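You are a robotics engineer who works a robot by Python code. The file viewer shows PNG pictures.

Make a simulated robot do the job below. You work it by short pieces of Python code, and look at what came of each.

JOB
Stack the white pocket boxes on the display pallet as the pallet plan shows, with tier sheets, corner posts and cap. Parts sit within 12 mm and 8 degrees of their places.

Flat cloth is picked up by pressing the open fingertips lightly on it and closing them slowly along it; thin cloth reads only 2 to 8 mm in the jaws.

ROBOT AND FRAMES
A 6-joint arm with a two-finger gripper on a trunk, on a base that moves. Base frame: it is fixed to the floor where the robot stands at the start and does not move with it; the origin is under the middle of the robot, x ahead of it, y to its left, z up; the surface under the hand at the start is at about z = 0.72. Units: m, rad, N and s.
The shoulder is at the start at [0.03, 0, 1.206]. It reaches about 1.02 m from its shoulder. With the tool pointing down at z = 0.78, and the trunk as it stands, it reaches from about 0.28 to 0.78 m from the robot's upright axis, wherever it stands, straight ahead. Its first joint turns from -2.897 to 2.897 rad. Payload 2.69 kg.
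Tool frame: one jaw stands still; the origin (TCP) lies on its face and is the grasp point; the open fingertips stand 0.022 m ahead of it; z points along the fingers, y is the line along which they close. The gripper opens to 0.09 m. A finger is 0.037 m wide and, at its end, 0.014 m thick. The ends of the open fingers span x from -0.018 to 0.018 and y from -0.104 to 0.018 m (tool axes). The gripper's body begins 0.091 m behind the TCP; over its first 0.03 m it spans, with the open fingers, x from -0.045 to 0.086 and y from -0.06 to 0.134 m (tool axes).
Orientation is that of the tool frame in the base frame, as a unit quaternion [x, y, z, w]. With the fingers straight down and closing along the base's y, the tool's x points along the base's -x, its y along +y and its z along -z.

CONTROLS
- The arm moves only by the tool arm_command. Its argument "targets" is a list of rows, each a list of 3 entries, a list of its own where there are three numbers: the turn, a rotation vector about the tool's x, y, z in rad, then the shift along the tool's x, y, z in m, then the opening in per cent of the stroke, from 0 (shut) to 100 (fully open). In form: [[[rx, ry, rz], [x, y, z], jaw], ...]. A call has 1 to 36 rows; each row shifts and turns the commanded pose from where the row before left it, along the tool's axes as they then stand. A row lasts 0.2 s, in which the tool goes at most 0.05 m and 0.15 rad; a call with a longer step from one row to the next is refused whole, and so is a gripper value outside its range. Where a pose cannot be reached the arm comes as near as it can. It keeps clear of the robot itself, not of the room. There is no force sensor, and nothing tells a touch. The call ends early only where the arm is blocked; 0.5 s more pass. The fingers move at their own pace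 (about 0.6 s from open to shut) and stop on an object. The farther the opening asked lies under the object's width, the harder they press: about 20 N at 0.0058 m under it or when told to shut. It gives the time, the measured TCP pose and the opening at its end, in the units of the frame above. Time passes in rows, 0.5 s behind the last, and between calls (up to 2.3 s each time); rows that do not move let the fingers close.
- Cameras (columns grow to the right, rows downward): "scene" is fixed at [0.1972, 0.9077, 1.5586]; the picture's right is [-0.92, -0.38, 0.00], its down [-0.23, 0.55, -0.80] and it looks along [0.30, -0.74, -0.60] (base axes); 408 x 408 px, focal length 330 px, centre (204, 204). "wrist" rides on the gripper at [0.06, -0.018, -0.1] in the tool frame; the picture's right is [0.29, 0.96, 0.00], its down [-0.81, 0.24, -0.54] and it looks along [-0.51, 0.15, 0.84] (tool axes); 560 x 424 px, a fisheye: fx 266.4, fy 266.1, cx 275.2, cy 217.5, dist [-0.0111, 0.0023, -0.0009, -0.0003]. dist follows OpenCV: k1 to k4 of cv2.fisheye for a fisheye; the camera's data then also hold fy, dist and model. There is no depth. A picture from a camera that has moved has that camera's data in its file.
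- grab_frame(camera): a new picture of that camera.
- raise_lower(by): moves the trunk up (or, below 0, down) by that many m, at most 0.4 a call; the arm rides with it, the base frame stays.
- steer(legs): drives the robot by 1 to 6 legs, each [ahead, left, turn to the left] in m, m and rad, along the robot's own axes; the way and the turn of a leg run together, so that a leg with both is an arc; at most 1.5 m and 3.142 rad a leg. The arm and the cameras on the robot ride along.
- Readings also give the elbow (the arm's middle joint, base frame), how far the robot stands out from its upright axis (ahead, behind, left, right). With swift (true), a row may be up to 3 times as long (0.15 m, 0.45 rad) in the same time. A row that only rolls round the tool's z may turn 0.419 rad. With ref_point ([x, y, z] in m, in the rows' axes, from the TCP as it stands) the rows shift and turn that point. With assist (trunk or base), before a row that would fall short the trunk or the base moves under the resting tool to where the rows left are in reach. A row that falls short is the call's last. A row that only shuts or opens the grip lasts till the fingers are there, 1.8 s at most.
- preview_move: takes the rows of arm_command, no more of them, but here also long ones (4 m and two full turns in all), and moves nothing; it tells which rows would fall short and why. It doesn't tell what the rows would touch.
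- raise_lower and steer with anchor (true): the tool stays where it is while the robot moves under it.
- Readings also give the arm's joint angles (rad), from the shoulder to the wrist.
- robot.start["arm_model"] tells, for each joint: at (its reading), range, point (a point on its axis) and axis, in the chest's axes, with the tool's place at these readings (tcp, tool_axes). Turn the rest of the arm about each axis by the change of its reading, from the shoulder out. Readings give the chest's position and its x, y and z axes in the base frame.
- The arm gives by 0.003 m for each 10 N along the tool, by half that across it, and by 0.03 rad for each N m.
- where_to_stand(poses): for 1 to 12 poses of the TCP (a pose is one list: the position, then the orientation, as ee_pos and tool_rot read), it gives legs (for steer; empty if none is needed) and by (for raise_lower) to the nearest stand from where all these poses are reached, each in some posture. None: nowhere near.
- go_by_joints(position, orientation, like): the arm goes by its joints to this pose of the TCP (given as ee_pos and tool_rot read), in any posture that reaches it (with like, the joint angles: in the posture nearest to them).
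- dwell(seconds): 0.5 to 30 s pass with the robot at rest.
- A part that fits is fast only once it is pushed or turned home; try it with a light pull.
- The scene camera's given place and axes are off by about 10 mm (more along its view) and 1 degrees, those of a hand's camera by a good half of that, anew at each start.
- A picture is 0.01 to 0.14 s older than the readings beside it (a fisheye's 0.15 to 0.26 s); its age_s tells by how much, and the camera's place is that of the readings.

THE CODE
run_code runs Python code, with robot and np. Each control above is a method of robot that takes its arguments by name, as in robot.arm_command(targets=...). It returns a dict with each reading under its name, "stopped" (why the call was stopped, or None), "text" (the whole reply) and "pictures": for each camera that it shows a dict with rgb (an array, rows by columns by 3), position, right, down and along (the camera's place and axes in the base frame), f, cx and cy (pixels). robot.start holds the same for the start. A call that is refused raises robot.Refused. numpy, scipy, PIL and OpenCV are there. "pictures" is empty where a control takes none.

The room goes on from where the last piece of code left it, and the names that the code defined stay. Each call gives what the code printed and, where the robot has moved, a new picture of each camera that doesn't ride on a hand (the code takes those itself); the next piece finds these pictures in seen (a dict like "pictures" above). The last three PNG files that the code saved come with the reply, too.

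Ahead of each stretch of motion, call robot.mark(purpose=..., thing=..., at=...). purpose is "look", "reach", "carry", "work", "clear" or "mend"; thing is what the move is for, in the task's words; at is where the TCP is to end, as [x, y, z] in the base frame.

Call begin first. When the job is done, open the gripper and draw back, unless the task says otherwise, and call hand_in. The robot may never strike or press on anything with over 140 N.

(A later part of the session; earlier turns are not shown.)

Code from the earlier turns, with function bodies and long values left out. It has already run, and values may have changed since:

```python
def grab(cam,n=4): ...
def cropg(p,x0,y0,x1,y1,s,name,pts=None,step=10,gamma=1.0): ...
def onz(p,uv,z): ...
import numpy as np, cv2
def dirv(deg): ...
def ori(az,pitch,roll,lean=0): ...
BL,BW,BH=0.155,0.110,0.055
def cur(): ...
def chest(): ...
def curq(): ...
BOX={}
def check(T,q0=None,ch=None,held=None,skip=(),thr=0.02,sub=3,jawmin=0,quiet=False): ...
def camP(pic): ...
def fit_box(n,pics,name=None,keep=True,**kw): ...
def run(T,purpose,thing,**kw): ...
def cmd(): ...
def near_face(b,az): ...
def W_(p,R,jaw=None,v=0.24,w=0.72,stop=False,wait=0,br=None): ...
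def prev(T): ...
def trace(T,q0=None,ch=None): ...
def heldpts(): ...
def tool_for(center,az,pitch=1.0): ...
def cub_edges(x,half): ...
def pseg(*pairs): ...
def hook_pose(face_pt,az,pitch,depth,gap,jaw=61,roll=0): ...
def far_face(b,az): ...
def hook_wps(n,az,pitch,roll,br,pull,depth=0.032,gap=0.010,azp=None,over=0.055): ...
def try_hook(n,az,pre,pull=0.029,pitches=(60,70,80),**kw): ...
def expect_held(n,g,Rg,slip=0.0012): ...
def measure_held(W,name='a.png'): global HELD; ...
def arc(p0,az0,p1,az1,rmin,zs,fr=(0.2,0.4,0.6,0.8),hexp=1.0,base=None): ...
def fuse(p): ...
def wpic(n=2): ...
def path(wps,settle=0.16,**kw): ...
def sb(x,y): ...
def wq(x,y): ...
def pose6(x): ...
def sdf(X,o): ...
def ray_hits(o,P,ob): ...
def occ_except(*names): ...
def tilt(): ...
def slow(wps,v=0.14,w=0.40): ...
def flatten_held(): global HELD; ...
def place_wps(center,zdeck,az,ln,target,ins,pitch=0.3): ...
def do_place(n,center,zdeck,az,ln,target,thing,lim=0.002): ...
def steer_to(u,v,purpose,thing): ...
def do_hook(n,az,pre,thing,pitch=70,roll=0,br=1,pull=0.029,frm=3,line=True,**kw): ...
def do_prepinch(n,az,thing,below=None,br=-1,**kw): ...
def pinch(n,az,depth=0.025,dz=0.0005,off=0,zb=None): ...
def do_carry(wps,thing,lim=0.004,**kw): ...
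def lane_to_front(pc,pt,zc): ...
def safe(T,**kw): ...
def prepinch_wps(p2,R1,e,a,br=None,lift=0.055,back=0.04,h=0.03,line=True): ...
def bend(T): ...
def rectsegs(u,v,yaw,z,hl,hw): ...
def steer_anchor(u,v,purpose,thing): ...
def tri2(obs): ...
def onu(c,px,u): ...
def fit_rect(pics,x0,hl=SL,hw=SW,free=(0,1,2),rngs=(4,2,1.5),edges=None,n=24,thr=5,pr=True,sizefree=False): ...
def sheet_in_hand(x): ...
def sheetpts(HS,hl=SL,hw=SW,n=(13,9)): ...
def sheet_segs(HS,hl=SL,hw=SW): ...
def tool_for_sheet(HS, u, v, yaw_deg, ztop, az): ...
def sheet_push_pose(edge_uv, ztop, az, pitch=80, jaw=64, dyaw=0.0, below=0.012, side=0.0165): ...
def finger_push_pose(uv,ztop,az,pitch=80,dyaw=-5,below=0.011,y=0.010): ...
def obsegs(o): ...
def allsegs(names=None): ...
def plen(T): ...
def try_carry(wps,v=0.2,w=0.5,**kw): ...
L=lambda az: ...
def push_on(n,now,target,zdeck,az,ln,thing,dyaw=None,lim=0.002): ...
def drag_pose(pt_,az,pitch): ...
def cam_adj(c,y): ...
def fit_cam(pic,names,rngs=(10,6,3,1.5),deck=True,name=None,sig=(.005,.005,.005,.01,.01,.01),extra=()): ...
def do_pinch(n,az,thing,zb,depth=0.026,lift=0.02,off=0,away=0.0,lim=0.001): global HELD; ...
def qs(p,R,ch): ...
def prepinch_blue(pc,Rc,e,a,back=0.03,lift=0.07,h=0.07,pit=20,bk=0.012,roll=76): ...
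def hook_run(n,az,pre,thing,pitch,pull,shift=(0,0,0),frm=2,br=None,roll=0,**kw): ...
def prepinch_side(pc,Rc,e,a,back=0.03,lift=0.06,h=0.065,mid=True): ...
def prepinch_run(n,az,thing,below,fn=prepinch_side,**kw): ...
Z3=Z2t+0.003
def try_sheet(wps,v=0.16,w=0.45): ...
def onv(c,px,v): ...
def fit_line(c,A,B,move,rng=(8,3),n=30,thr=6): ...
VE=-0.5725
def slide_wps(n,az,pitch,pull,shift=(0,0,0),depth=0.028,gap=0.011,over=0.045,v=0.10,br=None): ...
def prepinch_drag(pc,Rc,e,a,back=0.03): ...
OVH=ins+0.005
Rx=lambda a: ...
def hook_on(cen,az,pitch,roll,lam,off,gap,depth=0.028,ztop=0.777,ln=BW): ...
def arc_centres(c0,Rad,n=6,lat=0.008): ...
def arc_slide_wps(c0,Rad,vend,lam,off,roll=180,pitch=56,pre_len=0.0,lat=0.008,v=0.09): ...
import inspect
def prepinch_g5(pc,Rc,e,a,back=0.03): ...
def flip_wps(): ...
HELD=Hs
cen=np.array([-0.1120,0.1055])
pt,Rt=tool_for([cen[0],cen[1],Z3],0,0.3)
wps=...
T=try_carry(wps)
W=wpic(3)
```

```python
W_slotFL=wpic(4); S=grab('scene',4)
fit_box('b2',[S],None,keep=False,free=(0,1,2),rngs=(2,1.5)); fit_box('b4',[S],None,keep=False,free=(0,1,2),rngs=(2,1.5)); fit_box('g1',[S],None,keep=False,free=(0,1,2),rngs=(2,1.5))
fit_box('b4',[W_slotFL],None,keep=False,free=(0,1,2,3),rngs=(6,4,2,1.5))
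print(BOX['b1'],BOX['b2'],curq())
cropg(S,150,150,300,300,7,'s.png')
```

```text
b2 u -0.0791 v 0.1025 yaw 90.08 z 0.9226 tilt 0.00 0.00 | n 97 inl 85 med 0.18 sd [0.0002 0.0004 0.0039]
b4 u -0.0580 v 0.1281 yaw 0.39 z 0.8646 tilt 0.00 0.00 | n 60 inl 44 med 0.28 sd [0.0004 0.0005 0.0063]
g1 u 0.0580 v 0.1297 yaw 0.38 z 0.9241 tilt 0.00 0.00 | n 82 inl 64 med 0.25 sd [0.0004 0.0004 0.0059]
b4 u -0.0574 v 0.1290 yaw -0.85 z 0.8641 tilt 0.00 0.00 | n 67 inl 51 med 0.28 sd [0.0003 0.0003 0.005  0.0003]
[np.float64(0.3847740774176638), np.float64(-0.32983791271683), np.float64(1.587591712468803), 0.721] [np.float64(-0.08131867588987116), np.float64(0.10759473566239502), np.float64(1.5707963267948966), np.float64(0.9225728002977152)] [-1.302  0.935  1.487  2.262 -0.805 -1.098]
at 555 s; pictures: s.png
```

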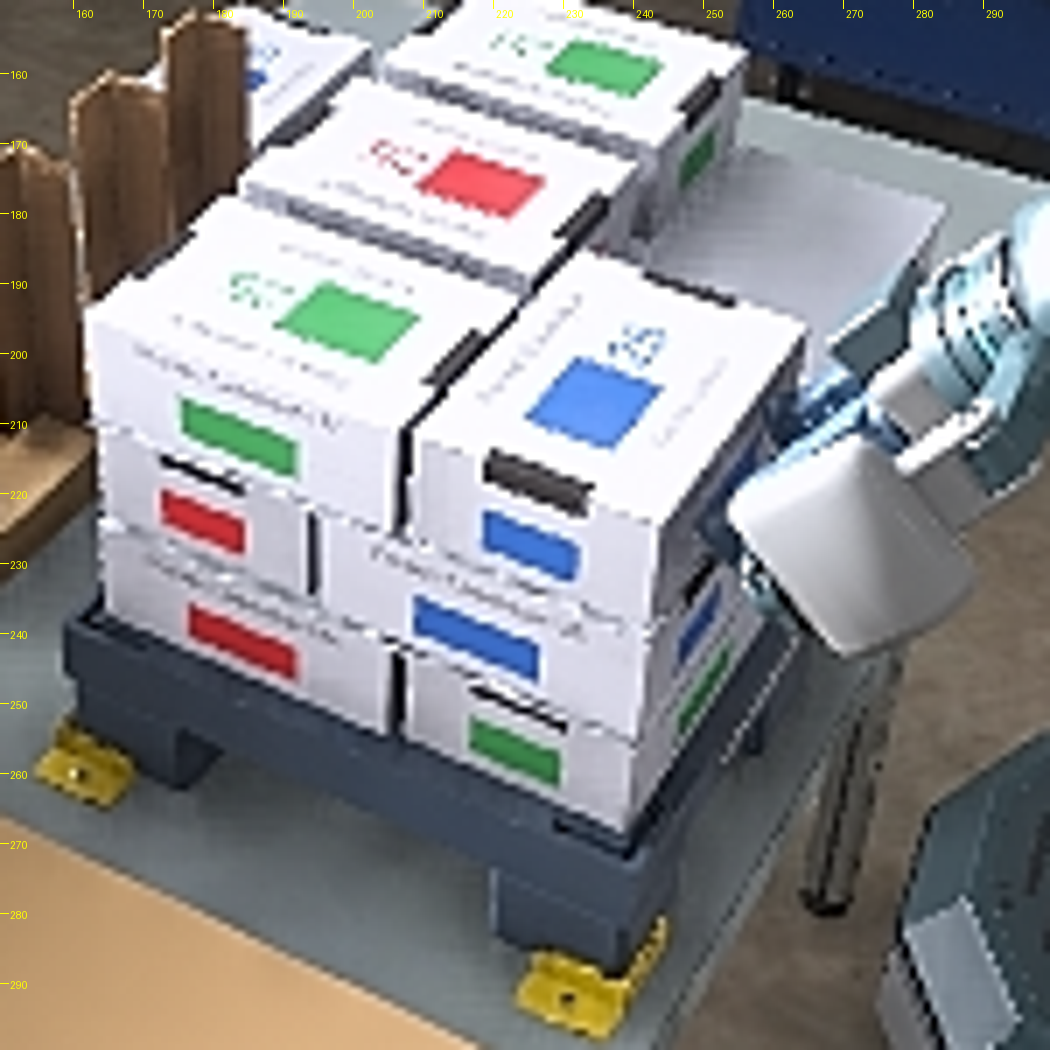

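```python
BOX['b2'][:3]=[-0.080,0.105,np.pi/2]
ch=chest(); c0=(0.3845,-0.3298)
print(robot.start['arm_model']['range'])
for lam in (-18,-12,0,12):
    print('lam',lam,hook_on(c0,0,56,0,lam,0,0.012)[1][:,2].round(2))
    for c_,az in [(c0,0),((0.33,-0.33),0),((0.27,-0.33),0),((0.22,-0.33),0),((0.17,-0.33),0)]+arc_centres((0.17,-0.33),0.2,n=4):
        print('   ',np.round(c_,3),round(az),qs(*hook_on(c_,az,56,0,lam,0,0.012 if c_==c0 else 0),ch))
for u in (-0.03,0.0,0.03,0.06,0.1):
    print(u,qs(np.array([u,-0.64,0.78]),ori(90,0,90),ch))
```

```text
[[-2.86234, 2.86234], [-1.46608, 2.05949], [0.0, 0.0], [0.03491, 2.56563], [-2.86234, 2.86234], [-2.00713, 2.00713], [-3.00197, 3.00197]]
lam -18 [ 0.53  0.31 -0.79]
    [ 0.384 -0.33 ] 0 [[-0.03, 1.56, 0.66, 0.67, 0.37, -0.49], [-0.03, 1.56, 0.66, -2.47, -0.36, 2.65]]
    [ 0.33 -0.33] 0 [[-0.05, 1.36, 1.13, 1.5, 0.21, -1.34], [-0.05, 1.36, 1.13, -1.64, -0.21, 1.8]]
    [ 0.27 -0.33] 0 [[-0.07, 1.26, 1.41, 2.24, 0.26, -2.09], [-0.07, 1.26, 1.41, -0.9, -0.26, 1.05]]
    [ 0.22 -0.33] 0 [[-0.08, 1.2, 1.6, 2.56, 0.35, -2.4], [-0.08, 1.2, 1.6, -0.58, -0.35, 0.74]]
    [ 0.17 -0.33] 0 [[-0.11, 1.15, 1.77, 2.73, 0.46, -2.56], [-0.11, 1.15, 1.77, -0.41, -0.46, 0.58]]
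    [ 0.093 -0.353] 22 [[-0.04, 1.12, 1.97, 2.34, 0.62, -2.64], [-0.04, 1.12, 1.97, -0.8, -0.62, 0.5]]
    [ 0.029 -0.397] 45 [[0.07, 1.11, 2.09, 1.95, 0.69, -2.79], [0.07, 1.11, 2.09, -1.19, -0.69, 0.35]]
    [-0.015 -0.461] 68 [[0.24, 1.11, 2.13, 1.45, 0.65, -2.86], [0.24, 1.11, 2.13, -1.69, -0.65, 0.28]]
    [-0.03  -0.538] 90 [[0.4, 1.11, 2.07, 0.81, 0.64, -2.75], [0.4, 1.11, 2.07, -2.33, -0.64, 0.39]]
lam -12 [ 0.55  0.21 -0.81]
    [ 0.384 -0.33 ] 0 [[-0.07, 1.56, 0.64, 0.31, 0.33, -0.13]]
    [ 0.33 -0.33] 0 []
    [ 0.27 -0.33] 0 [[-0.11, 1.26, 1.4, -0.51, -0.16, 0.7], [-0.11, 1.26, 1.4, 2.63, 0.16, -2.44]]
    [ 0.22 -0.33] 0 [[-0.13, 1.2, 1.59, -0.24, -0.28, 0.45]]
    [ 0.17 -0.33] 0 [[-0.15, 1.15, 1.76, -0.13, -0.4, 0.36]]
    [ 0.093 -0.353] 22 [[-0.09, 1.11, 1.99, 2.58, 0.59, -2.8], [-0.1, 1.11, 1.99, -0.57, -0.59, 0.35]]
    [ 0.029 -0.397] 45 [[0.03, 1.1, 2.14, 2.2, 0.68, -2.97], [0.03, 1.1, 2.14, -0.94, -0.68, 0.17]]
    [-0.015 -0.461] 68 [[0.22, 1.1, 2.2, -1.43, -0.64, 0.04]]
    [-0.03  -0.538] 90 [[0.42, 1.1, 2.13, 1.03, 0.58, -2.98], [0.42, 1.1, 2.13, -2.11, -0.58, 0.17]]
lam 0 [ 0.56  0.   -0.83]
    [ 0.384 -0.33 ] 0 [[-0.13, 1.64, 0.47, -0.32, 0.47, 0.51], [-0.13, 1.64, 0.47, 2.82, -0.47, -2.64]]
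    [ 0.33 -0.33] 0 [[-0.16, 1.4, 1.04, -0.88, 0.2, 1.11], [-0.16, 1.4, 1.04, 2.26, -0.2, -2.03]]
    [ 0.27 -0.33] 0 [[-0.18, 1.28, 1.34, -1.84, 0.18, 2.11], [-0.18, 1.28, 1.33, 1.31, -0.18, -1.04]]
    [ 0.22 -0.33] 0 [[-0.21, 1.22, 1.53, 0.83, -0.25, -0.52], [-0.21, 1.22, 1.53, -2.31, 0.25, 2.62]]
    [ 0.17 -0.33] 0 [[-0.24, 1.17, 1.7, 0.62, -0.35, -0.28], [-0.24, 1.17, 1.7, -2.52, 0.35, 2.86]]
    [ 0.093 -0.353] 22 [[-0.21, 1.11, 2.0, -0.06, -0.56, 0.01]]
    [ 0.029 -0.397] 45 [[-0.08, 1.1, 2.22, -0.47, -0.75, -0.13]]
    [-0.015 -0.461] 68 [[0.18, 1.12, 2.31, 2.23, 0.74, 2.74], [0.18, 1.12, 2.31, -0.91, -0.74, -0.4]]
    [-0.03  -0.538] 90 [[0.45, 1.11, 2.25, 1.58, 0.56, 2.75], [0.45, 1.11, 2.25, -1.56, -0.56, -0.39]]
lam 12 [ 0.55 -0.21 -0.81]
    [ 0.384 -0.33 ] 0 []
    [ 0.33 -0.33] 0 [[-0.22, 1.47, 0.88, -0.97, 0.48, 1.23], [-0.22, 1.47, 0.89, 2.17, -0.48, -1.91]]
    [ 0.27 -0.33] 0 [[-0.25, 1.34, 1.21, -1.34, 0.42, 1.67], [-0.25, 1.34, 1.21, 1.8, -0.42, -1.47]]
    [ 0.22 -0.33] 0 [[-0.28, 1.27, 1.42, -1.62, 0.42, 2.01], [-0.28, 1.27, 1.42, 1.52, -0.42, -1.14]]
    [ 0.17 -0.33] 0 [[-0.32, 1.21, 1.6, -1.84, 0.45, 2.29], [-0.32, 1.21, 1.6, 1.3, -0.45, -0.86]]
    [ 0.093 -0.353] 22 [[-0.32, 1.13, 1.97, 0.44, -0.59, -0.32], [-0.32, 1.13, 1.97, -2.7, 0.59, 2.82]]
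    [ 0.029 -0.397] 45 [[-0.21, 1.13, 2.24, -0.07, -0.86, -0.32]]
    [-0.015 -0.461] 68 [[0.09, 1.17, 2.39, 2.61, 0.96, 2.49], [0.09, 1.17, 2.39, -0.53, -0.96, -0.65]]
    [-0.03  -0.538] 90 [[0.49, 1.16, 2.35, 2.03, 0.72, 2.27], [0.48, 1.16, 2.35, -1.11, -0.72, -0.87]]
-0.03 [[0.97, 1.65, 1.27, 0.75, 1.74, -1.42], [0.97, 1.65, 1.27, -2.39, -1.74, 1.72]]
0.0 [[0.92, 1.67, 1.19, 0.8, 1.77, -1.37], [0.92, 1.67, 1.19, -2.34, -1.77, 1.77]]
0.03 [[0.89, 1.7, 1.09, 0.85, 1.81, -1.31], [0.89, 1.7, 1.09, -2.29, -1.81, 1.83]]
0.06 [[0.85, 1.73, 0.98, 0.9, 1.85, -1.24], [0.85, 1.73, 0.98, -2.24, -1.85, 1.9]]
0.1 [[0.81, 1.8, 0.79, 0.97, 1.91, -1.12], [0.81, 1.8, 0.79, -2.17, -1.91, 2.02]]
at 555 s; pictures: none, as the robot has not moved
```

```python
from scipy.optimize import least_squares
def slide_centres(c0,l1,Rad,th0=5.0,l0=0.07):
    pts=[(np.array(c0,float),0.0)]; ds=0.001; c=np.array(c0,float); th=0; s=0; k=0
    while th<90-1e-9:
        s+=ds
        if s<l0: th=th0*s/l0
        elif s>l1: th=min(90,th0+np.degrees((s-l1)/Rad))
        c=c-ds*dirv(th)[:2]; pts.append((c.copy(),th))
    return pts
for l1,Rad in [(0.24,0.19),(0.245,0.185),(0.25,0.185)]:
    P=slide_centres(c0,l1,Rad); print(l1,Rad,P[-1],len(P))
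P=slide_centres(c0,0.245,0.185)
# nearest approach of the box's corners to the pallet side
mx=max(((c+sa*0.055*dirv(t)[:2]+0.0775*dirv(t+90)[:2])[1] for c,t in P for sa in(-1,1) if (c+sa*0.055*dirv(t)[:2]+0.0775*dirv(t+90)[:2])[0]<0.2)); print('max v of corners near the pallet',mx)
LAM=-18; DEP=0.030
hk=lambda c_,az,gap=0.0: hook_on(c_,az,56,0,LAM,0,gap,depth=DEP,ztop=0.7765)
pc,Rc=cmd(); p0,R0=hk(c0,0,0.012)
pre=[W_(pc+[-0.018,0,0.008],Rc,v=0.12),W_(pc+[-0.02,-0.02,0.075],ori(6,50,0)),W_(np.array([-0.03,-0.01,1.065]),ori(30,42,0)),W_(np.array([0.16,-0.17,1.05]),ori(30,38,0)),W_(np.array([0.34,-0.28,0.93]),ori(12,42,0)@Rx(np.radians(-12))),W_(p0+[-0.004,0,0.055],R0),W_(p0,R0,v=0.10)]
idx=[12,35,60,90,130,190,245]+list(np.linspace(245,len(P)-1,9).astype(int)[1:])
pull=[W_(*hk(c0,0,0.001),v=0.05)]+[W_(*hk(*P[i]),v=(0.05 if i<20 else 0.065 if i<=90 else 0.11 if i<=245 else 0.09),w=0.5) for i in idx]
pull[-1]['v']=0.06; pull[-1]['stop']=True
T0=path(pre); check(T0,frm=2); T=path(pre+pull); check(T,frm=2,skip=('b1',)); print(bend(T)); trace(T)
```

```text
0.24 0.19 (array([-0.0277, -0.5374]), 90) 523
0.245 0.185 (array([-0.0281, -0.5332]), 90) 521
0.25 0.185 (array([-0.0331, -0.5337]), 90) 526
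max v of corners near the pallet -0.26408566812694034
rows 26 unreachable rows [] limit margins [1.52 0.49 0.36 0.38 1.17 0.34] max dq/row [0.11 0.13 0.26 0.78 0.1  0.84] q end [-0.03  1.57  0.64 -2.49 -0.37  2.66]
  near: mov-b1 8mm@25, fix-b1 10mm@25, mov-b2 13mm@2, fix-b2 17mm@2
rows 63 unreachable rows [] limit margins [1.52 0.51 0.36 0.4  1.17 0.36] max dq/row [0.11 0.14 0.26 0.77 0.1  0.83] q end [ 0.38  1.11  2.06 -2.31 -0.64  0.38]
  near: mov-b2 13mm@2, fix-b2 17mm@2
0.27196955857017274
0 [-0.16   0.134  0.961] az 3 pitch 55 [-1.3   0.94  1.49  2.26 -0.8  -1.1 ] 61
1 [-0.166  0.134  0.963] az 3 pitch 55 [-1.31  0.93  1.5   2.26 -0.81 -1.08] 61
2 [-0.175  0.13   0.982] az 3 pitch 54 [-1.33  0.89  1.53  2.24 -0.83 -1.07] 61
3 [-0.176  0.117  1.017] az 6 pitch 51 [-1.34  0.8   1.62  2.17 -0.84 -1.05] 61
4 [-0.156  0.095  1.039] az 10 pitch 49 [-1.31  0.72  1.74  2.04 -0.78 -1.01] 61
5 [-0.122  0.066  1.047] az 16 pitch 47 [-1.24  0.65  1.88  1.83 -0.68 -0.93] 61
6 [-0.086  0.037  1.054] az 21 pitch 45 [-1.15  0.59  2.01  1.56 -0.59 -0.82] 61
7 [-0.051  0.007  1.061] az 27 pitch 43 [-1.04  0.54  2.1   1.24 -0.52 -0.66] 61
8 [-0.015 -0.022  1.063] az 30 pitch 42 [-0.93  0.51  2.17  0.95 -0.49 -0.5 ] 61
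9 [ 0.021 -0.053  1.061] az 30 pitch 41 [-0.82  0.51  2.19  0.73 -0.49 -0.38] 61
10 [ 0.057 -0.083  1.058] az 30 pitch 40 [-0.71  0.52  2.2   0.54 -0.49 -0.27] 61
11 [ 0.093 -0.113  1.055] az 30 pitch 39 [-0.6   0.54  2.2   0.35 -0.49 -0.17] 61
12 [ 0.129 -0.144  1.052] az 30 pitch 39 [-0.5   0.56  2.18  0.17 -0.49 -0.08] 61
13 [ 0.165 -0.171  1.043] az 30 pitch 38 [-0.4   0.6   2.13  0.01 -0.49  0.01] 61
14 [ 0.2   -0.194  1.024] az 30 pitch 39 [-0.32  0.67  2.07 -0.11 -0.49  0.1 ] 61
15 [ 0.234 -0.215  1.   ] az 29 pitch 39 [-0.26  0.75  1.98 -0.21 -0.48  0.19] 61
16 [ 0.269 -0.237  0.977] az 29 pitch 40 [-0.19  0.83  1.88 -0.31 -0.46  0.29] 61
17 [ 0.304 -0.258  0.954] az 28 pitch 40 [-0.14  0.91  1.77 -0.42 -0.43  0.4 ] 61
18 [ 0.34  -0.276  0.93 ] az 28 pitch 42 [-0.1   0.99  1.64 -0.57 -0.37  0.56] 61
19 [ 0.376 -0.285  0.904] az 28 pitch 44 [-0.07  1.09  1.46 -0.85 -0.28  0.89] 61
20 [ 0.413 -0.291  0.877] az 29 pitch 48 [-0.05  1.21  1.23 -1.53 -0.21  1.62] 61
21 [ 0.446 -0.296  0.851] az 30 pitch 51 [-0.04  1.35  0.97 -2.23 -0.28  2.38] 61
22 [ 0.461 -0.298  0.829] az 30 pitch 52 [-0.03  1.45  0.79 -2.44 -0.35  2.62] 61
23 [ 0.463 -0.298  0.809] az 30 pitch 52 [-0.03  1.51  0.72 -2.46 -0.36  2.64] 61
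24 [ 0.462 -0.298  0.793] az 30 pitch 52 [-0.03  1.54  0.68 -2.46 -0.36  2.64] 61
25 [ 0.456 -0.298  0.788] az 30 pitch 52 [-0.03  1.53  0.72 -2.41 -0.33  2.58] 61
26 [ 0.447 -0.297  0.788] az 31 pitch 52 [-0.04  1.5   0.8  -2.31 -0.31  2.47] 61
27 [ 0.436 -0.297  0.788] az 31 pitch 52 [-0.04  1.47  0.88 -2.19 -0.29  2.34] 61
28 [ 0.424 -0.296  0.788] az 32 pitch 52 [-0.04  1.44  0.95 -2.05 -0.27  2.18] 61
29 [ 0.412 -0.296  0.788] az 33 pitch 52 [-0.04  1.41  1.02 -1.9  -0.26  2.02] 61
30 [ 0.4   -0.295  0.788] az 34 pitch 52 [-0.04  1.38  1.09 -1.76 -0.26  1.87] 61
31 [ 0.387 -0.295  0.788] az 34 pitch 52 [-0.04  1.36  1.15 -1.62 -0.26  1.71] 61
32 [ 0.375 -0.296  0.788] az 35 pitch 52 [-0.04  1.33  1.21 -1.49 -0.26  1.57] 61
33 [ 0.361 -0.297  0.788] az 35 pitch 52 [-0.04  1.31  1.28 -1.34 -0.27  1.42] 61
34 [ 0.343 -0.298  0.788] az 35 pitch 52 [-0.05  1.28  1.36 -1.17 -0.29  1.24] 61
35 [ 0.323 -0.3    0.788] az 35 pitch 52 [-0.05  1.25  1.45 -1.   -0.31  1.07] 61
36 [ 0.302 -0.302  0.788] az 35 pitch 52 [-0.05  1.23  1.53 -0.87 -0.35  0.92] 61
37 [ 0.281 -0.304  0.788] az 35 pitch 52 [-0.06  1.2   1.61 -0.75 -0.38  0.81] 61
38 [ 0.26  -0.306  0.788] az 35 pitch 52 [-0.06  1.18  1.68 -0.67 -0.42  0.72] 61
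39 [ 0.239 -0.307  0.788] az 35 pitch 52 [-0.07  1.16  1.75 -0.6  -0.47  0.64] 61
40 [ 0.218 -0.309  0.788] az 35 pitch 52 [-0.07  1.15  1.82 -0.54 -0.51  0.58] 61
41 [ 0.199 -0.309  0.788] az 37 pitch 52 [-0.07  1.14  1.87 -0.55 -0.55  0.55] 61
42 [ 0.182 -0.307  0.788] az 41 pitch 52 [-0.06  1.13  1.91 -0.61 -0.58  0.53] 61
43 [ 0.165 -0.306  0.788] az 45 pitch 52 [-0.05  1.13  1.94 -0.68 -0.6   0.51] 61
44 [ 0.147 -0.306  0.788] az 50 pitch 52 [-0.04  1.12  1.97 -0.75 -0.63  0.49] 61
45 [ 0.13  -0.307  0.788] az 54 pitch 52 [-0.02  1.12  2.   -0.82 -0.65  0.47] 61
46 [ 0.113 -0.31   0.788] az 59 pitch 52 [-0.    1.12  2.02 -0.89 -0.66  0.44] 61
47 [ 0.096 -0.314  0.788] az 63 pitch 52 [ 0.02  1.11  2.05 -0.97 -0.68  0.41] 61
48 [ 0.079 -0.319  0.788] az 67 pitch 52 [ 0.04  1.11  2.07 -1.05 -0.68  0.38] 61
49 [ 0.064 -0.326  0.788] az 72 pitch 52 [ 0.07  1.11  2.08 -1.13 -0.69  0.35] 61
50 [ 0.048 -0.334  0.788] az 76 pitch 52 [ 0.09  1.11  2.1  -1.21 -0.69  0.33] 61
51 [ 0.034 -0.342  0.788] az 80 pitch 52 [ 0.12  1.11  2.11 -1.3  -0.68  0.31] 61
52 [ 0.02  -0.352  0.788] az 85 pitch 52 [ 0.15  1.11  2.12 -1.39 -0.68  0.29] 61
53 [ 0.006 -0.363  0.788] az 89 pitch 52 [ 0.18  1.11  2.12 -1.49 -0.67  0.28] 61
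54 [-0.006 -0.376  0.788] az 94 pitch 52 [ 0.21  1.11  2.12 -1.59 -0.66  0.28] 61
55 [-0.018 -0.388  0.788] az 98 pitch 52 [ 0.24  1.11  2.12 -1.7  -0.65  0.28] 61
56 [-0.028 -0.402  0.788] az 102 pitch 52 [ 0.27  1.11  2.12 -1.82 -0.64  0.29] 61
57 [-0.038 -0.417  0.788] az 107 pitch 52 [ 0.3   1.11  2.11 -1.93 -0.64  0.31] 61
58 [-0.045 -0.429  0.788] az 110 pitch 52 [ 0.32  1.11  2.1  -2.04 -0.63  0.33] 61
59 [-0.05  -0.441  0.788] az 113 pitch 52 [ 0.34  1.11  2.09 -2.12 -0.63  0.35] 61
60 [-0.054 -0.451  0.788] az 116 pitch 52 [ 0.36  1.11  2.08 -2.21 -0.64  0.36] 61
61 [-0.058 -0.461  0.788] az 119 pitch 52 [ 0.37  1.11  2.07 -2.28 -0.64  0.38] 61
62 [-0.06  -0.465  0.788] az 120 pitch 52 [ 0.38  1.11  2.06 -2.31 -0.64  0.38] 61
63 [-0.06  -0.465  0.788] az 120 pitch 52 [ 0.38  1.11  2.06 -2.31 -0.64  0.38] 61
at 555 s; pictures: none, as the robot has not moved
```

```python
P=slide_centres(c0,0.24,0.19)
pre=[W_(pc+[-0.018,0,0.008],Rc,v=0.12),W_(pc+[-0.02,-0.02,0.078],ori(6,50,0)),W_(np.array([-0.03,-0.01,1.065]),ori(28,44,0)),W_(np.array([0.16,-0.17,1.05]),ori(32,44,0)),W_(np.array([0.30,-0.262,0.955]),ori(8,50,0)@Rx(np.radians(-22)),v=0.2),W_(np.array([0.40,-0.29,0.885]),ori(0,55,0)@Rx(np.radians(-24)),v=0.13),W_(p0+[-0.002,0,0.05],ori(0,56,0)@Rx(np.radians(-20)),v=0.12),W_(p0,R0,v=0.10)]
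idx=[12,35,60,90,130,190,240]+list(np.linspace(240,len(P)-1,9).astype(int)[1:])
pull=[W_(*hk(c0,0,0.001),v=0.05)]+[W_(*hk(*P[i]),v=(0.05 if i<20 else 0.065 if i<=90 else 0.11 if i<=245 else 0.09),w=0.5) for i in idx]
pull[-1]['v']=0.06; pull[-1]['stop']=True
T0=path(pre); check(T0,frm=2); T=path(pre+pull); check(T,frm=2,skip=('b1',)); print(len(T0[0]),len(T[0]))
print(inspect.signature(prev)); print(prev(T))
```

```text
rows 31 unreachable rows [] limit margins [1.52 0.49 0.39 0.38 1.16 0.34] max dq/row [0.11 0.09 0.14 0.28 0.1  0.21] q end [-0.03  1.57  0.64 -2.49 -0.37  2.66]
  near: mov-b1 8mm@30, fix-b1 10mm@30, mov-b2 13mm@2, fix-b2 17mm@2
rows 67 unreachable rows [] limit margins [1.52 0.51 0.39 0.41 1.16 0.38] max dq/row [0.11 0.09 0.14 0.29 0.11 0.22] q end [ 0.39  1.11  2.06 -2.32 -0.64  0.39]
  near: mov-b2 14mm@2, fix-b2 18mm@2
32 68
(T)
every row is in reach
at 555 s; pictures: scene
```

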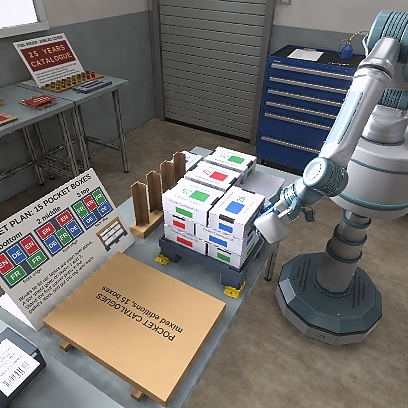

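```python
run(T0,'reach','blue DE box'); W=wpic(3); print(curq())
x=fit_box('b1',[W],'a.png',keep=False,free=(0,1,2,3),rngs=(14,8,4,1.5),sc=1.5)
```

```text
at [ 0.4651 -0.2939  0.7832] err mm [ 0.6  3.9 -4.4] rot err deg [-0.02  0.21  0.53] width 0.0551 t 562.3
[-0.044  1.562  0.658 -2.485 -0.361  2.662]
b1 u 0.3823 v -0.3289 yaw 91.45 z 0.7200 tilt 0.00 0.00 | n 17 inl 17 med 0.11 sd [0.0002 0.0002 0.0028 0.0001]
at 562 s; pictures: scene, a.png
```

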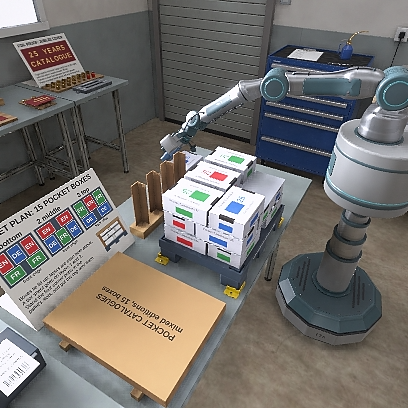

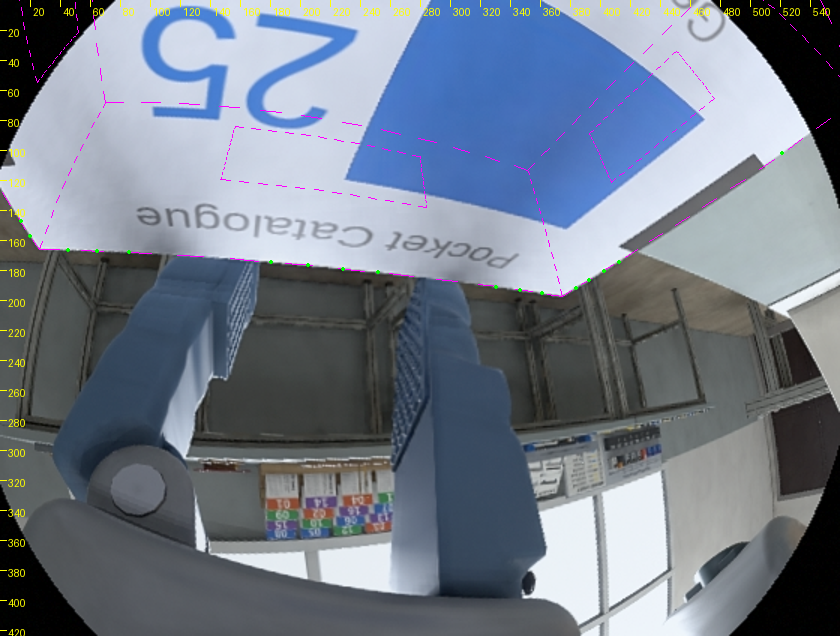

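```python
T=path(pull); safe(T,skip=('b1',)); print(len(T[0]))
run(T,'work','blue DE box'); W=wpic(3); print(curq())
BOX['b1']=[P[-1][0][0],P[-1][0][1]+0.002,np.pi,0.721]
x=fit_box('b1',[W],'a.png',keep=False,free=(0,1,2),rngs=(20,14,8,4,1.5),sc=1.5)
```

```text
rows 40 unreachable rows [] limit margins [2.48 0.49 0.43 0.39 1.32 0.35] max dq/row [0.03 0.04 0.09 0.17 0.04 0.17] q end [ 0.38  1.11  2.08 -2.3  -0.63  0.37]
  near: 
41
at [-0.0594 -0.4735  0.7925] err mm [ 0.3 -4.1  4.9] rot err deg [0.42 0.19 0.34] width 0.0551 t 570.9
[ 0.389  1.096  2.082 -2.323 -0.642  0.384]
b1 u -0.0269 v -0.5535 yaw 183.81 z 0.7210 tilt 0.00 0.00 | n 16 inl 11 med 0.45 sd [0.0002 0.0002 0.005 ]
at 571 s; pictures: scene, a.png
```

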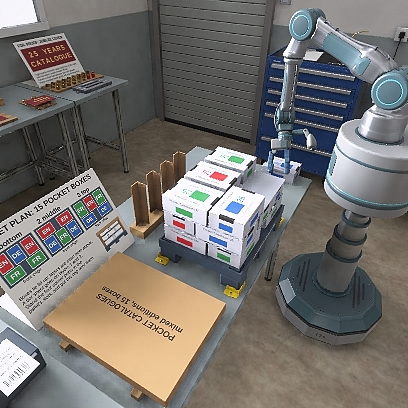

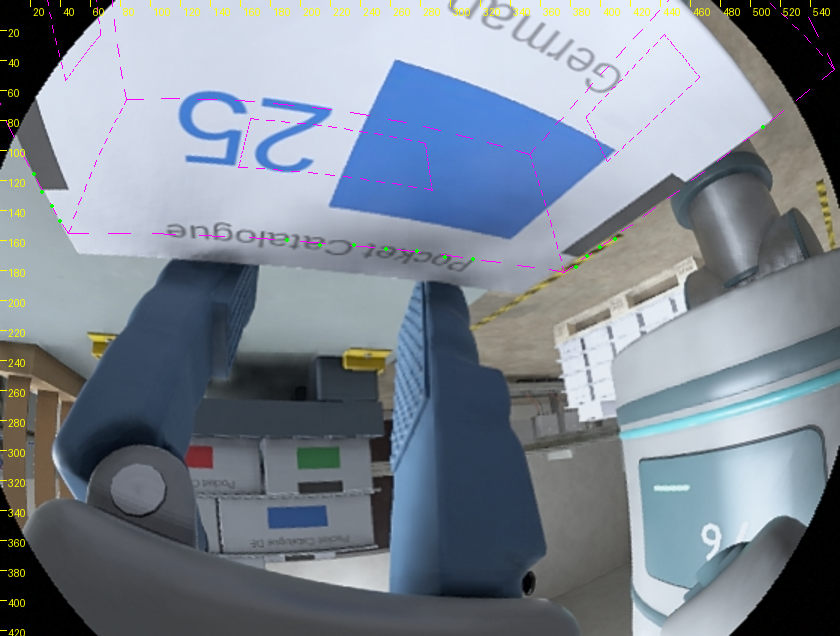

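```python
p,R=cur()
for px in [(53,168.5),(345,194.5)]:
    print(onz(camP(W),px,0.776))
A=onz(camP(W),(53,168.5),0.776); B=onz(camP(W),(345,194.5),0.776); m=(A+B)/2
BOX['b1']=[m[0],m[1]-0.055,np.pi,0.721]
x=fit_box('b1',[W],'a.png',keep=True,free=(0,1,2),rngs=(4,2,1.5),sc=1.5)
S=grab('scene',3); fit_box('b1',[S],None,keep=False,free=(0,1,2),rngs=(3,2,1.5)); print('overhang',VE-(BOX['b1'][1]-0.055))
```

```text
[ 0.0468 -0.4823  0.776 ]
[-0.1023 -0.4841  0.776 ]
b1 u -0.0296 v -0.5377 yaw 180.37 z 0.7210 tilt 0.00 0.00 | n 16 inl 14 med 0.19 sd [0.0002 0.0002 0.0044]
b1 u -0.0267 v -0.5359 yaw 179.90 z 0.7210 tilt 0.00 0.00 | n 83 inl 65 med 0.22 sd [0.0005 0.0009 0.009 ]
overhang 0.020189425629739577
at 571 s; pictures: a.png
```

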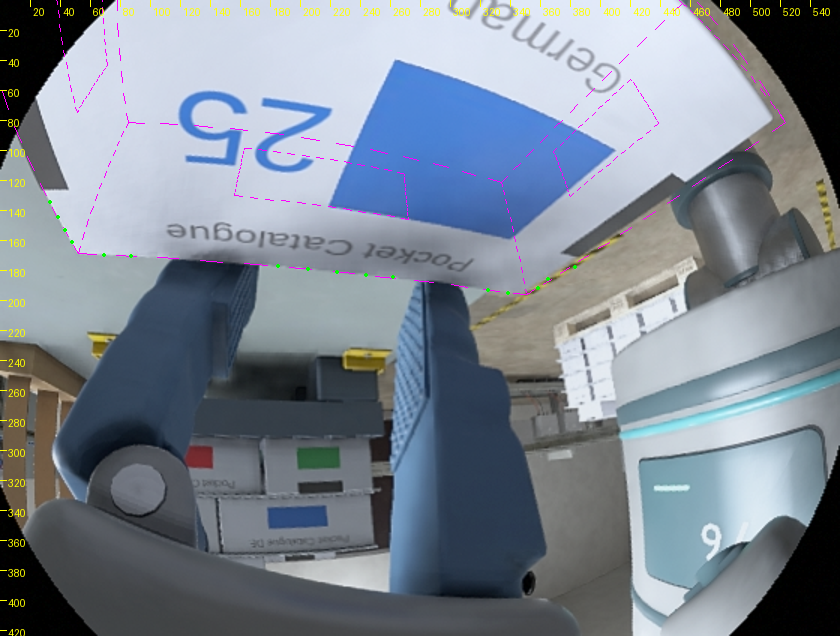

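```python
BOX['b1']=[-0.028,-0.537-0.013,np.radians(180.1),0.721]
pc,Rc=cmd(); p1=pc+[0,-0.0135,0]; e,a,ln=near_face(BOX['b1'],90); d=dirv(a)
w=[W_(p1,Rc,v=0.04,stop=True),W_(p1+d*0.008+[0,0,0.014],Rc,v=0.12),W_(p1+[0.012,-0.004,0.062],ori(a,54,4)@Rx(np.radians(-14))),W_(e-d*0.003+[0,0,0.088],ori(a,34,55),70),W_(e-d*0.036+[0,0,0.03],ori(a,7,88),80),W_(e-d*0.028+[0,0,0.005],ori(a,0,90),80,v=0.08)]
T=path(w); check(T,frm=5); print(bend(T),prev(T)); 
```

```text
rows 22 unreachable rows [] limit margins [1.91 0.42 0.44 0.44 0.29 1.3 ] max dq/row [0.06 0.08 0.09 0.02 0.1  0.11] q end [ 0.95  1.63  1.31 -2.38 -1.71  1.7 ]
  near: fix-b1 8mm@21, mov-b1 10mm@5
1.7129759070231958 every row is in reach
at 571 s; pictures: scene
```

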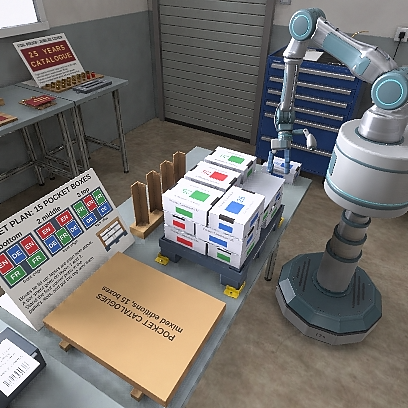

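```python
w[-2]['p']=e-d*0.038+[0,0,0.032]; w[-1]['p']=e-d*0.031+[0,0,0.007]
T=path(w); safe(T,frm=5); run(T,'reach','blue DE box'); W=wpic(3)
x=fit_box('b1',[W],'b.png',free=(0,1,2,3),rngs=(8,5,3,1.5)); print('overhang',VE-(BOX['b1'][1]-0.055),curq())
```

```text
rows 22 unreachable rows [] limit margins [1.9  0.43 0.44 0.44 0.29 1.29] max dq/row [0.06 0.08 0.09 0.02 0.1  0.11] q end [ 0.95  1.63  1.31 -2.38 -1.72  1.71]
  near: mov-b1 10mm@5, fix-b1 11mm@21
at [-0.0238 -0.6339  0.7812] err mm [ 4.   2.1 -1.8] rot err deg [-0.35  0.47  0.27] width 0.0712 t 576.5
b1 u -0.0274 v -0.5463 yaw 181.17 z 0.7207 tilt 0.00 0.00 | n 84 inl 79 med 0.20 sd [0.0002 0.0002 0.0033 0.0001]
overhang 0.028752828745797987 [ 0.944  1.628  1.318 -2.381 -1.707  1.71 ]
at 576 s; pictures: scene, b.png
```

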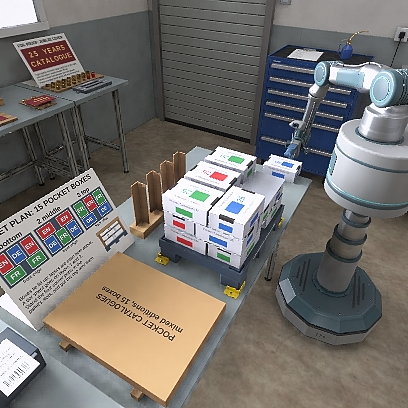

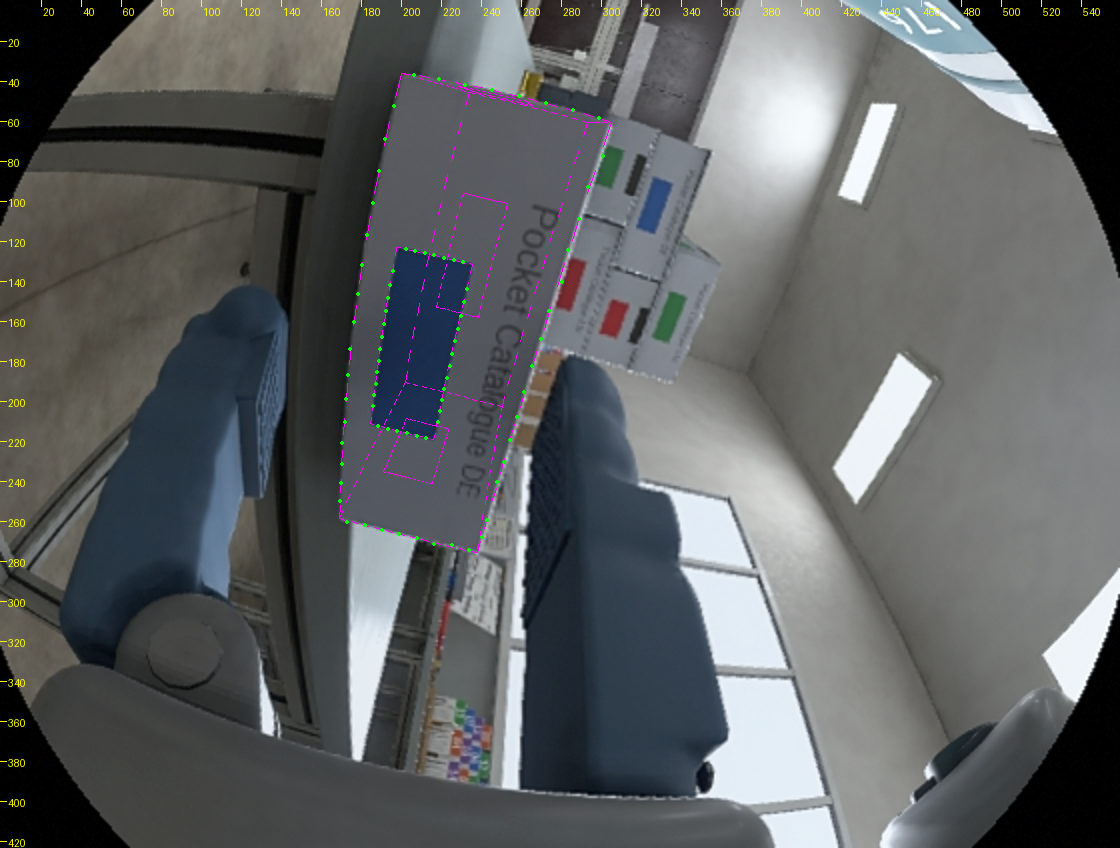

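```python
BOX['b1'][2]=np.radians(180.4)
W=do_pinch('b1',90,'blue DE box',0.7212,depth=0.026)
cen=np.array([-0.1118,-0.1040]); pt,Rt=tool_for([cen[0],cen[1],Z3],0,0.3); print(pt)
wps=[W_(np.array([-0.01,-0.56,0.87]),ori(89,0,90)),W_(np.array([0.07,-0.43,1.01]),ori(83,0,90)),W_(np.array([0.12,-0.29,1.09]),ori(66,0,90)),W_(np.array([0.115,-0.17,1.10]),ori(43,0,90)),W_(np.array([0.035,-0.11,1.10]),ori(20,0,90)),W_(np.array([-0.08,-0.10,1.09]),ori(6,0,90)),W_(np.array([-0.15,-0.103,1.055]),ori(1,0,90)),W_(pt+[0,0,0.030],Rt),W_(pt+[0,0,0.018],Rt,v=0.04)]
T=try_carry(wps); trace(T)
```

```text
rows 15 unreachable rows [] limit margins [1.92 0.43 1.12 0.49 0.29 1.29] max dq/row [0.02 0.02 0.03 0.01 0.02 0.01] q end [ 0.89  1.58  1.45 -2.33 -1.65  1.66]
  near: mov-table 3mm@6
at [-0.0276 -0.5953  0.7964] err mm [-0.5  2.  -0.3] rot err deg [-0.02  0.32  0.13] width 0.0583 t 581.0
held u -0.0277 v -0.5464 yaw -179.31 z 0.7382 tilt 1.40 -0.08 | n 75 inl 69 med 0.15 sd [0.0001 0.0001 0.0015 0.0005 0.0091 0.0012]
in hand [-0.0001 -0.0299  0.0502] was [ 0.    -0.028  0.051]
tilt (np.float64(1.3930006958249403), np.float64(0.2125486108632541)) width 0.0583
[-0.1618 -0.1039  0.9802]
rows 31 len 0.92 bad 0 margin 0.17 bend 1.65 [(('mov', 'table'), 6), (('held', 'table'), 18), (('mov', 'shB'), 8), (('mov', 'b3'), 11), (('held', 'shB'), 16), (('held', 'g2'), 19), (('held', 'b3'), 19)]
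0 [-0.027 -0.597  0.796] az 90 pitch 0 [ 0.89  1.57  1.46 -2.34 -1.65  1.65] 0
1 [-0.025 -0.593  0.803] az 90 pitch 0 [ 0.89  1.56  1.47 -2.33 -1.65  1.65] 0
2 [-0.021 -0.583  0.823] az 90 pitch 0 [ 0.87  1.51  1.54 -2.3  -1.63  1.64] 0
3 [-0.012 -0.566  0.855] az 89 pitch 0 [ 0.83  1.43  1.64 -2.26 -1.62  1.63] 0
4 [-0.001 -0.545  0.884] az 88 pitch 0 [ 0.79  1.35  1.73 -2.2  -1.61  1.62] 0
5 [ 0.014 -0.521  0.912] az 87 pitch 0 [ 0.73  1.28  1.8  -2.12 -1.6   1.62] 0
6 [ 0.029 -0.496  0.938] az 86 pitch 0 [ 0.68  1.22  1.86 -2.04 -1.6   1.63] 0
7 [ 0.044 -0.472  0.965] az 85 pitch 0 [ 0.62  1.15  1.92 -1.96 -1.6   1.64] 0
8 [ 0.059 -0.446  0.991] az 84 pitch 0 [ 0.56  1.08  1.96 -1.88 -1.6   1.66] 0
9 [ 0.073 -0.418  1.014] az 81 pitch 0 [ 0.49  1.02  2.02 -1.78 -1.59  1.67] 0
10 [ 0.085 -0.388  1.034] az 78 pitch 0 [ 0.42  0.97  2.08 -1.65 -1.58  1.66] 0
11 [ 0.097 -0.355  1.053] az 74 pitch 0 [ 0.34  0.91  2.14 -1.5  -1.56  1.66] 0
12 [ 0.108 -0.323  1.071] az 70 pitch 0 [ 0.25  0.86  2.19 -1.34 -1.55  1.66] 0
13 [ 0.116 -0.292  1.085] az 66 pitch 0 [ 0.16  0.82  2.23 -1.17 -1.53  1.65] 0
14 [ 0.119 -0.262  1.092] az 61 pitch 0 [ 0.06  0.79  2.28 -0.98 -1.53  1.63] 0
15 [ 0.118 -0.233  1.095] az 55 pitch 0 [-0.06  0.78  2.33 -0.77 -1.54  1.6 ] 0
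16 [ 0.116 -0.204  1.097] az 49 pitch 0 [-0.19  0.77  2.35 -0.54 -1.55  1.58] 0
17 [ 0.111 -0.178  1.099] az 44 pitch 0 [-0.32  0.76  2.37 -0.31 -1.55  1.57] 0
18 [ 0.098 -0.158  1.1  ] az 38 pitch 0 [-0.45  0.76  2.38 -0.09 -1.57  1.57] 0
19 [ 0.08  -0.143  1.1  ] az 33 pitch 0 [-0.59  0.75  2.4   0.15 -1.58  1.57] 0
20 [ 0.06  -0.129  1.1  ] az 27 pitch 0 [-0.72  0.75  2.39  0.38 -1.57  1.57] 0
21 [ 0.037 -0.116  1.099] az 22 pitch 0 [-0.85  0.76  2.37  0.6  -1.56  1.56] 0
22 [ 0.006 -0.108  1.097] az 17 pitch 0 [-0.98  0.77  2.35  0.82 -1.56  1.55] 0
23 [-0.032 -0.104  1.094] az 12 pitch 0 [-1.12  0.78  2.33  1.04 -1.56  1.54] 0
24 [-0.07  -0.102  1.088] az 8 pitch 0 [-1.24  0.8   2.3   1.24 -1.56  1.53] 0
25 [-0.106 -0.101  1.076] az 4 pitch 0 [-1.35  0.84  2.27  1.4  -1.57  1.53] 0
26 [-0.136 -0.102  1.055] az 2 pitch 0 [-1.43  0.89  2.23  1.52 -1.57  1.55] 0
27 [-0.155 -0.103  1.03 ] az 1 pitch 0 [-1.47  0.96  2.19  1.6  -1.57  1.58] 0
28 [-0.161 -0.104  1.009] az 0 pitch 0 [-1.49  1.02  2.15  1.62 -1.57  1.6 ] 0
29 [-0.162 -0.104  1.001] az -0 pitch 0 [-1.49  1.04  2.14  1.62 -1.56  1.61] 0
30 [-0.162 -0.104  0.998] az -0 pitch 0 [-1.49  1.05  2.14  1.62 -1.56  1.61] 0
31 [-0.162 -0.104  0.998] az -0 pitch 0 [-1.49  1.05  2.14  1.62 -1.56  1.61] 0
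at 581 s; pictures: scene, a.png
```

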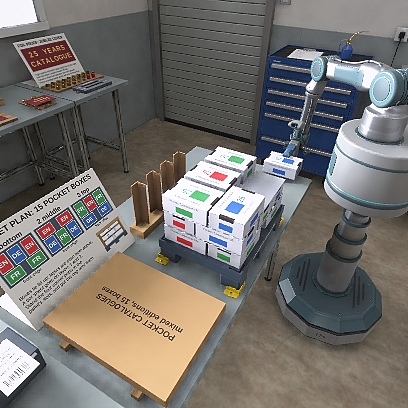

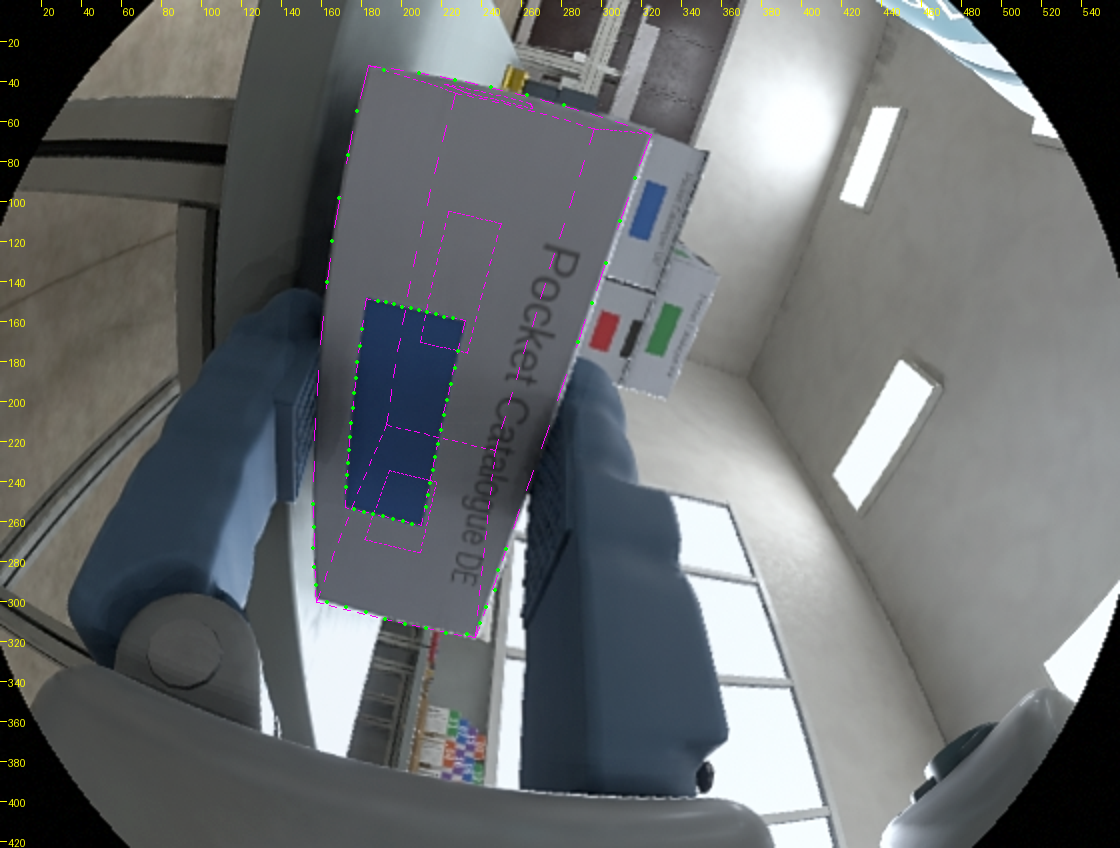

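```python
cen=np.array([-0.1138,-0.1045]); pt,Rt=tool_for([cen[0],cen[1],Z3],0,0.3)
wps=[W_(np.array([-0.024,-0.594,0.825]),ori(90,0,90)),W_(np.array([-0.005,-0.555,0.885]),ori(89,0,90))]+wps[1:-2]+[W_(pt+[0,0,0.030],Rt),W_(pt+[0,0,0.018],Rt,v=0.04)]
T=try_carry(wps); print(prev(T))
do_carry(wps,'blue DE box')
W=wpic(3); print(tilt())
for n in ('b3',): fit_box(n,[W],None,keep=False,free=(0,1,2,3),rngs=(6,4,2,1.5))
```

```text
rows 31 len 0.92 bad 0 margin 0.17 bend 1.65 [(('mov', 'table'), 7), (('held', 'table'), 19), (('mov', 'shB'), 9), (('mov', 'b3'), 13), (('held', 'shB'), 16), (('held', 'g2'), 19), (('held', 'b3'), 19)]
every row is in reach
rows 41 unreachable rows [] limit margins [1.37 0.49 0.17 0.53 0.36 1.33] max dq/row [0.11 0.06 0.07 0.19 0.01 0.03] q end [-1.5   1.05  2.14  1.63 -1.56  1.61]
  near: mov-table 7mm@0, mov-shB 9mm@40, mov-b3 13mm@40, held-shB 16mm@40, held-table 18mm@0, held-g2 19mm@40, held-b3 19mm@40
at [-0.1657 -0.1049  0.9983] err mm [-1.9 -0.5  0.1] rot err deg [0.13 0.34 0.36] width 0.0583 t 590.7
held u -0.1160 v -0.1039 yaw 90.62 z 0.9411 tilt 2.10 -0.09 | n 77 inl 66 med 0.20 sd [0.0001 0.0001 0.0016 0.0004 0.0081 0.0015]
in hand [ 0.0003 -0.0298  0.0501] was [-0.0001 -0.0299  0.0502]
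tilt (np.float64(1.4421599606115263), np.float64(0.1232161341506976)) width 0.0583
(np.float64(1.4421599606115263), np.float64(0.1232161341506976))
b3 u -0.0545 v -0.1234 yaw 1.68 z 0.8622 tilt 0.00 0.00 | n 13 inl 13 med 0.16 sd [0.0021 0.0078 0.0779 0.0024]
at 591 s; pictures: scene, b.png
```

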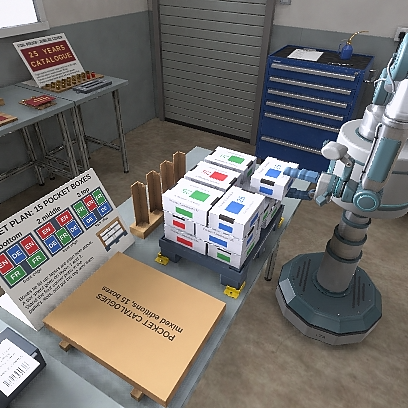

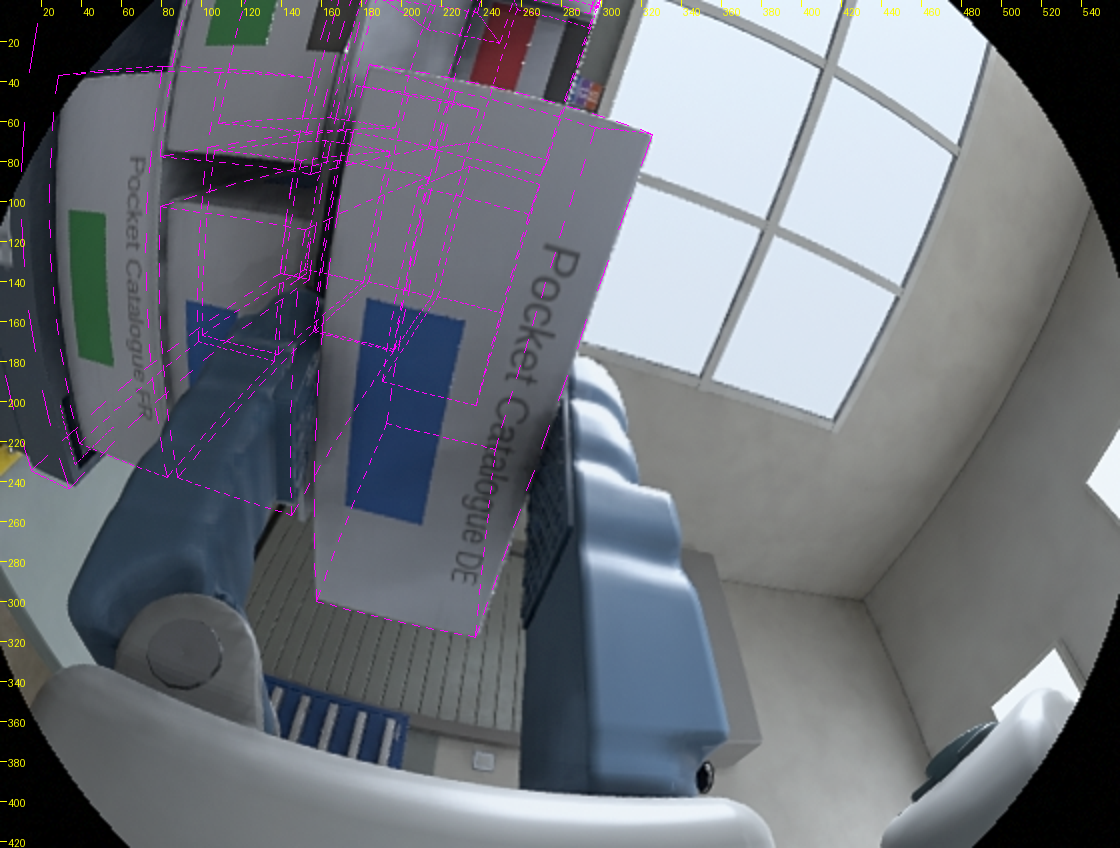

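```python
flatten_held()
do_place('b1',np.array([-0.1132,-0.1040]),Z3,0,BW,np.array([-0.0770,-0.1040]),'blue DE box')
W_slotFR=wpic(4); S=grab('scene',4)
for n in ('b1','b2','g5'): fit_box(n,[S],None,keep=False,free=(0,1,2),rngs=(2,1.5))
```

```text
rows 28 unreachable rows [] limit margins [1.27 0.97 0.27 1.04 0.45 1.36] max dq/row [0.04 0.06 0.03 0.08 0.08 0.21] q end [-1.34  0.65  2.23  1.8  -0.62 -0.46]
  near: mov-shB 7mm@1, mov-b3 8mm@3
rows 28 unreachable rows [] limit margins [1.27 0.97 0.27 1.04 0.45 1.36] max dq/row [0.04 0.06 0.03 0.08 0.08 0.21] q end [-1.34  0.65  2.23  1.8  -0.62 -0.46]
  near: mov-b1 8mm@27, fix-b1 11mm@27
rows 32 unreachable rows [] limit margins [1.27 0.97 0.27 1.05 0.45 1.36] max dq/row [0.04 0.06 0.03 0.07 0.08 0.22] q end [-1.23  0.65  2.21  1.73 -0.59 -0.49]
  near: mov-shB 20mm@31
at [-0.1616 -0.0748  0.9614] err mm [-3.4  0.4  2.4] rot err deg [-0.06  0.3   0.22] width 0.055 t 597.4
b1 u -0.0816 v -0.1024 yaw 91.34 z 0.9258 tilt -0.26 -0.19 | n 49 inl 40 med 0.26 sd [0.0005 0.0004 0.0094 0.0002 0.0025 0.0049]
b1 u -0.0785 v -0.1070 yaw 90.15 z 0.9226 tilt 0.00 0.00 | n 85 inl 77 med 0.24 sd [0.0003 0.0008 0.0049]
b2 u -0.0785 v 0.1024 yaw 90.09 z 0.9226 tilt 0.00 0.00 | n 95 inl 81 med 0.19 sd [0.0003 0.0005 0.0041]
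g5 u 0.0590 v -0.1286 yaw 0.13 z 0.9241 tilt 0.00 0.00 | n 53 inl 50 med 0.15 sd [0.0006 0.0006 0.0105]
at 597 s; pictures: scene, a.png
```

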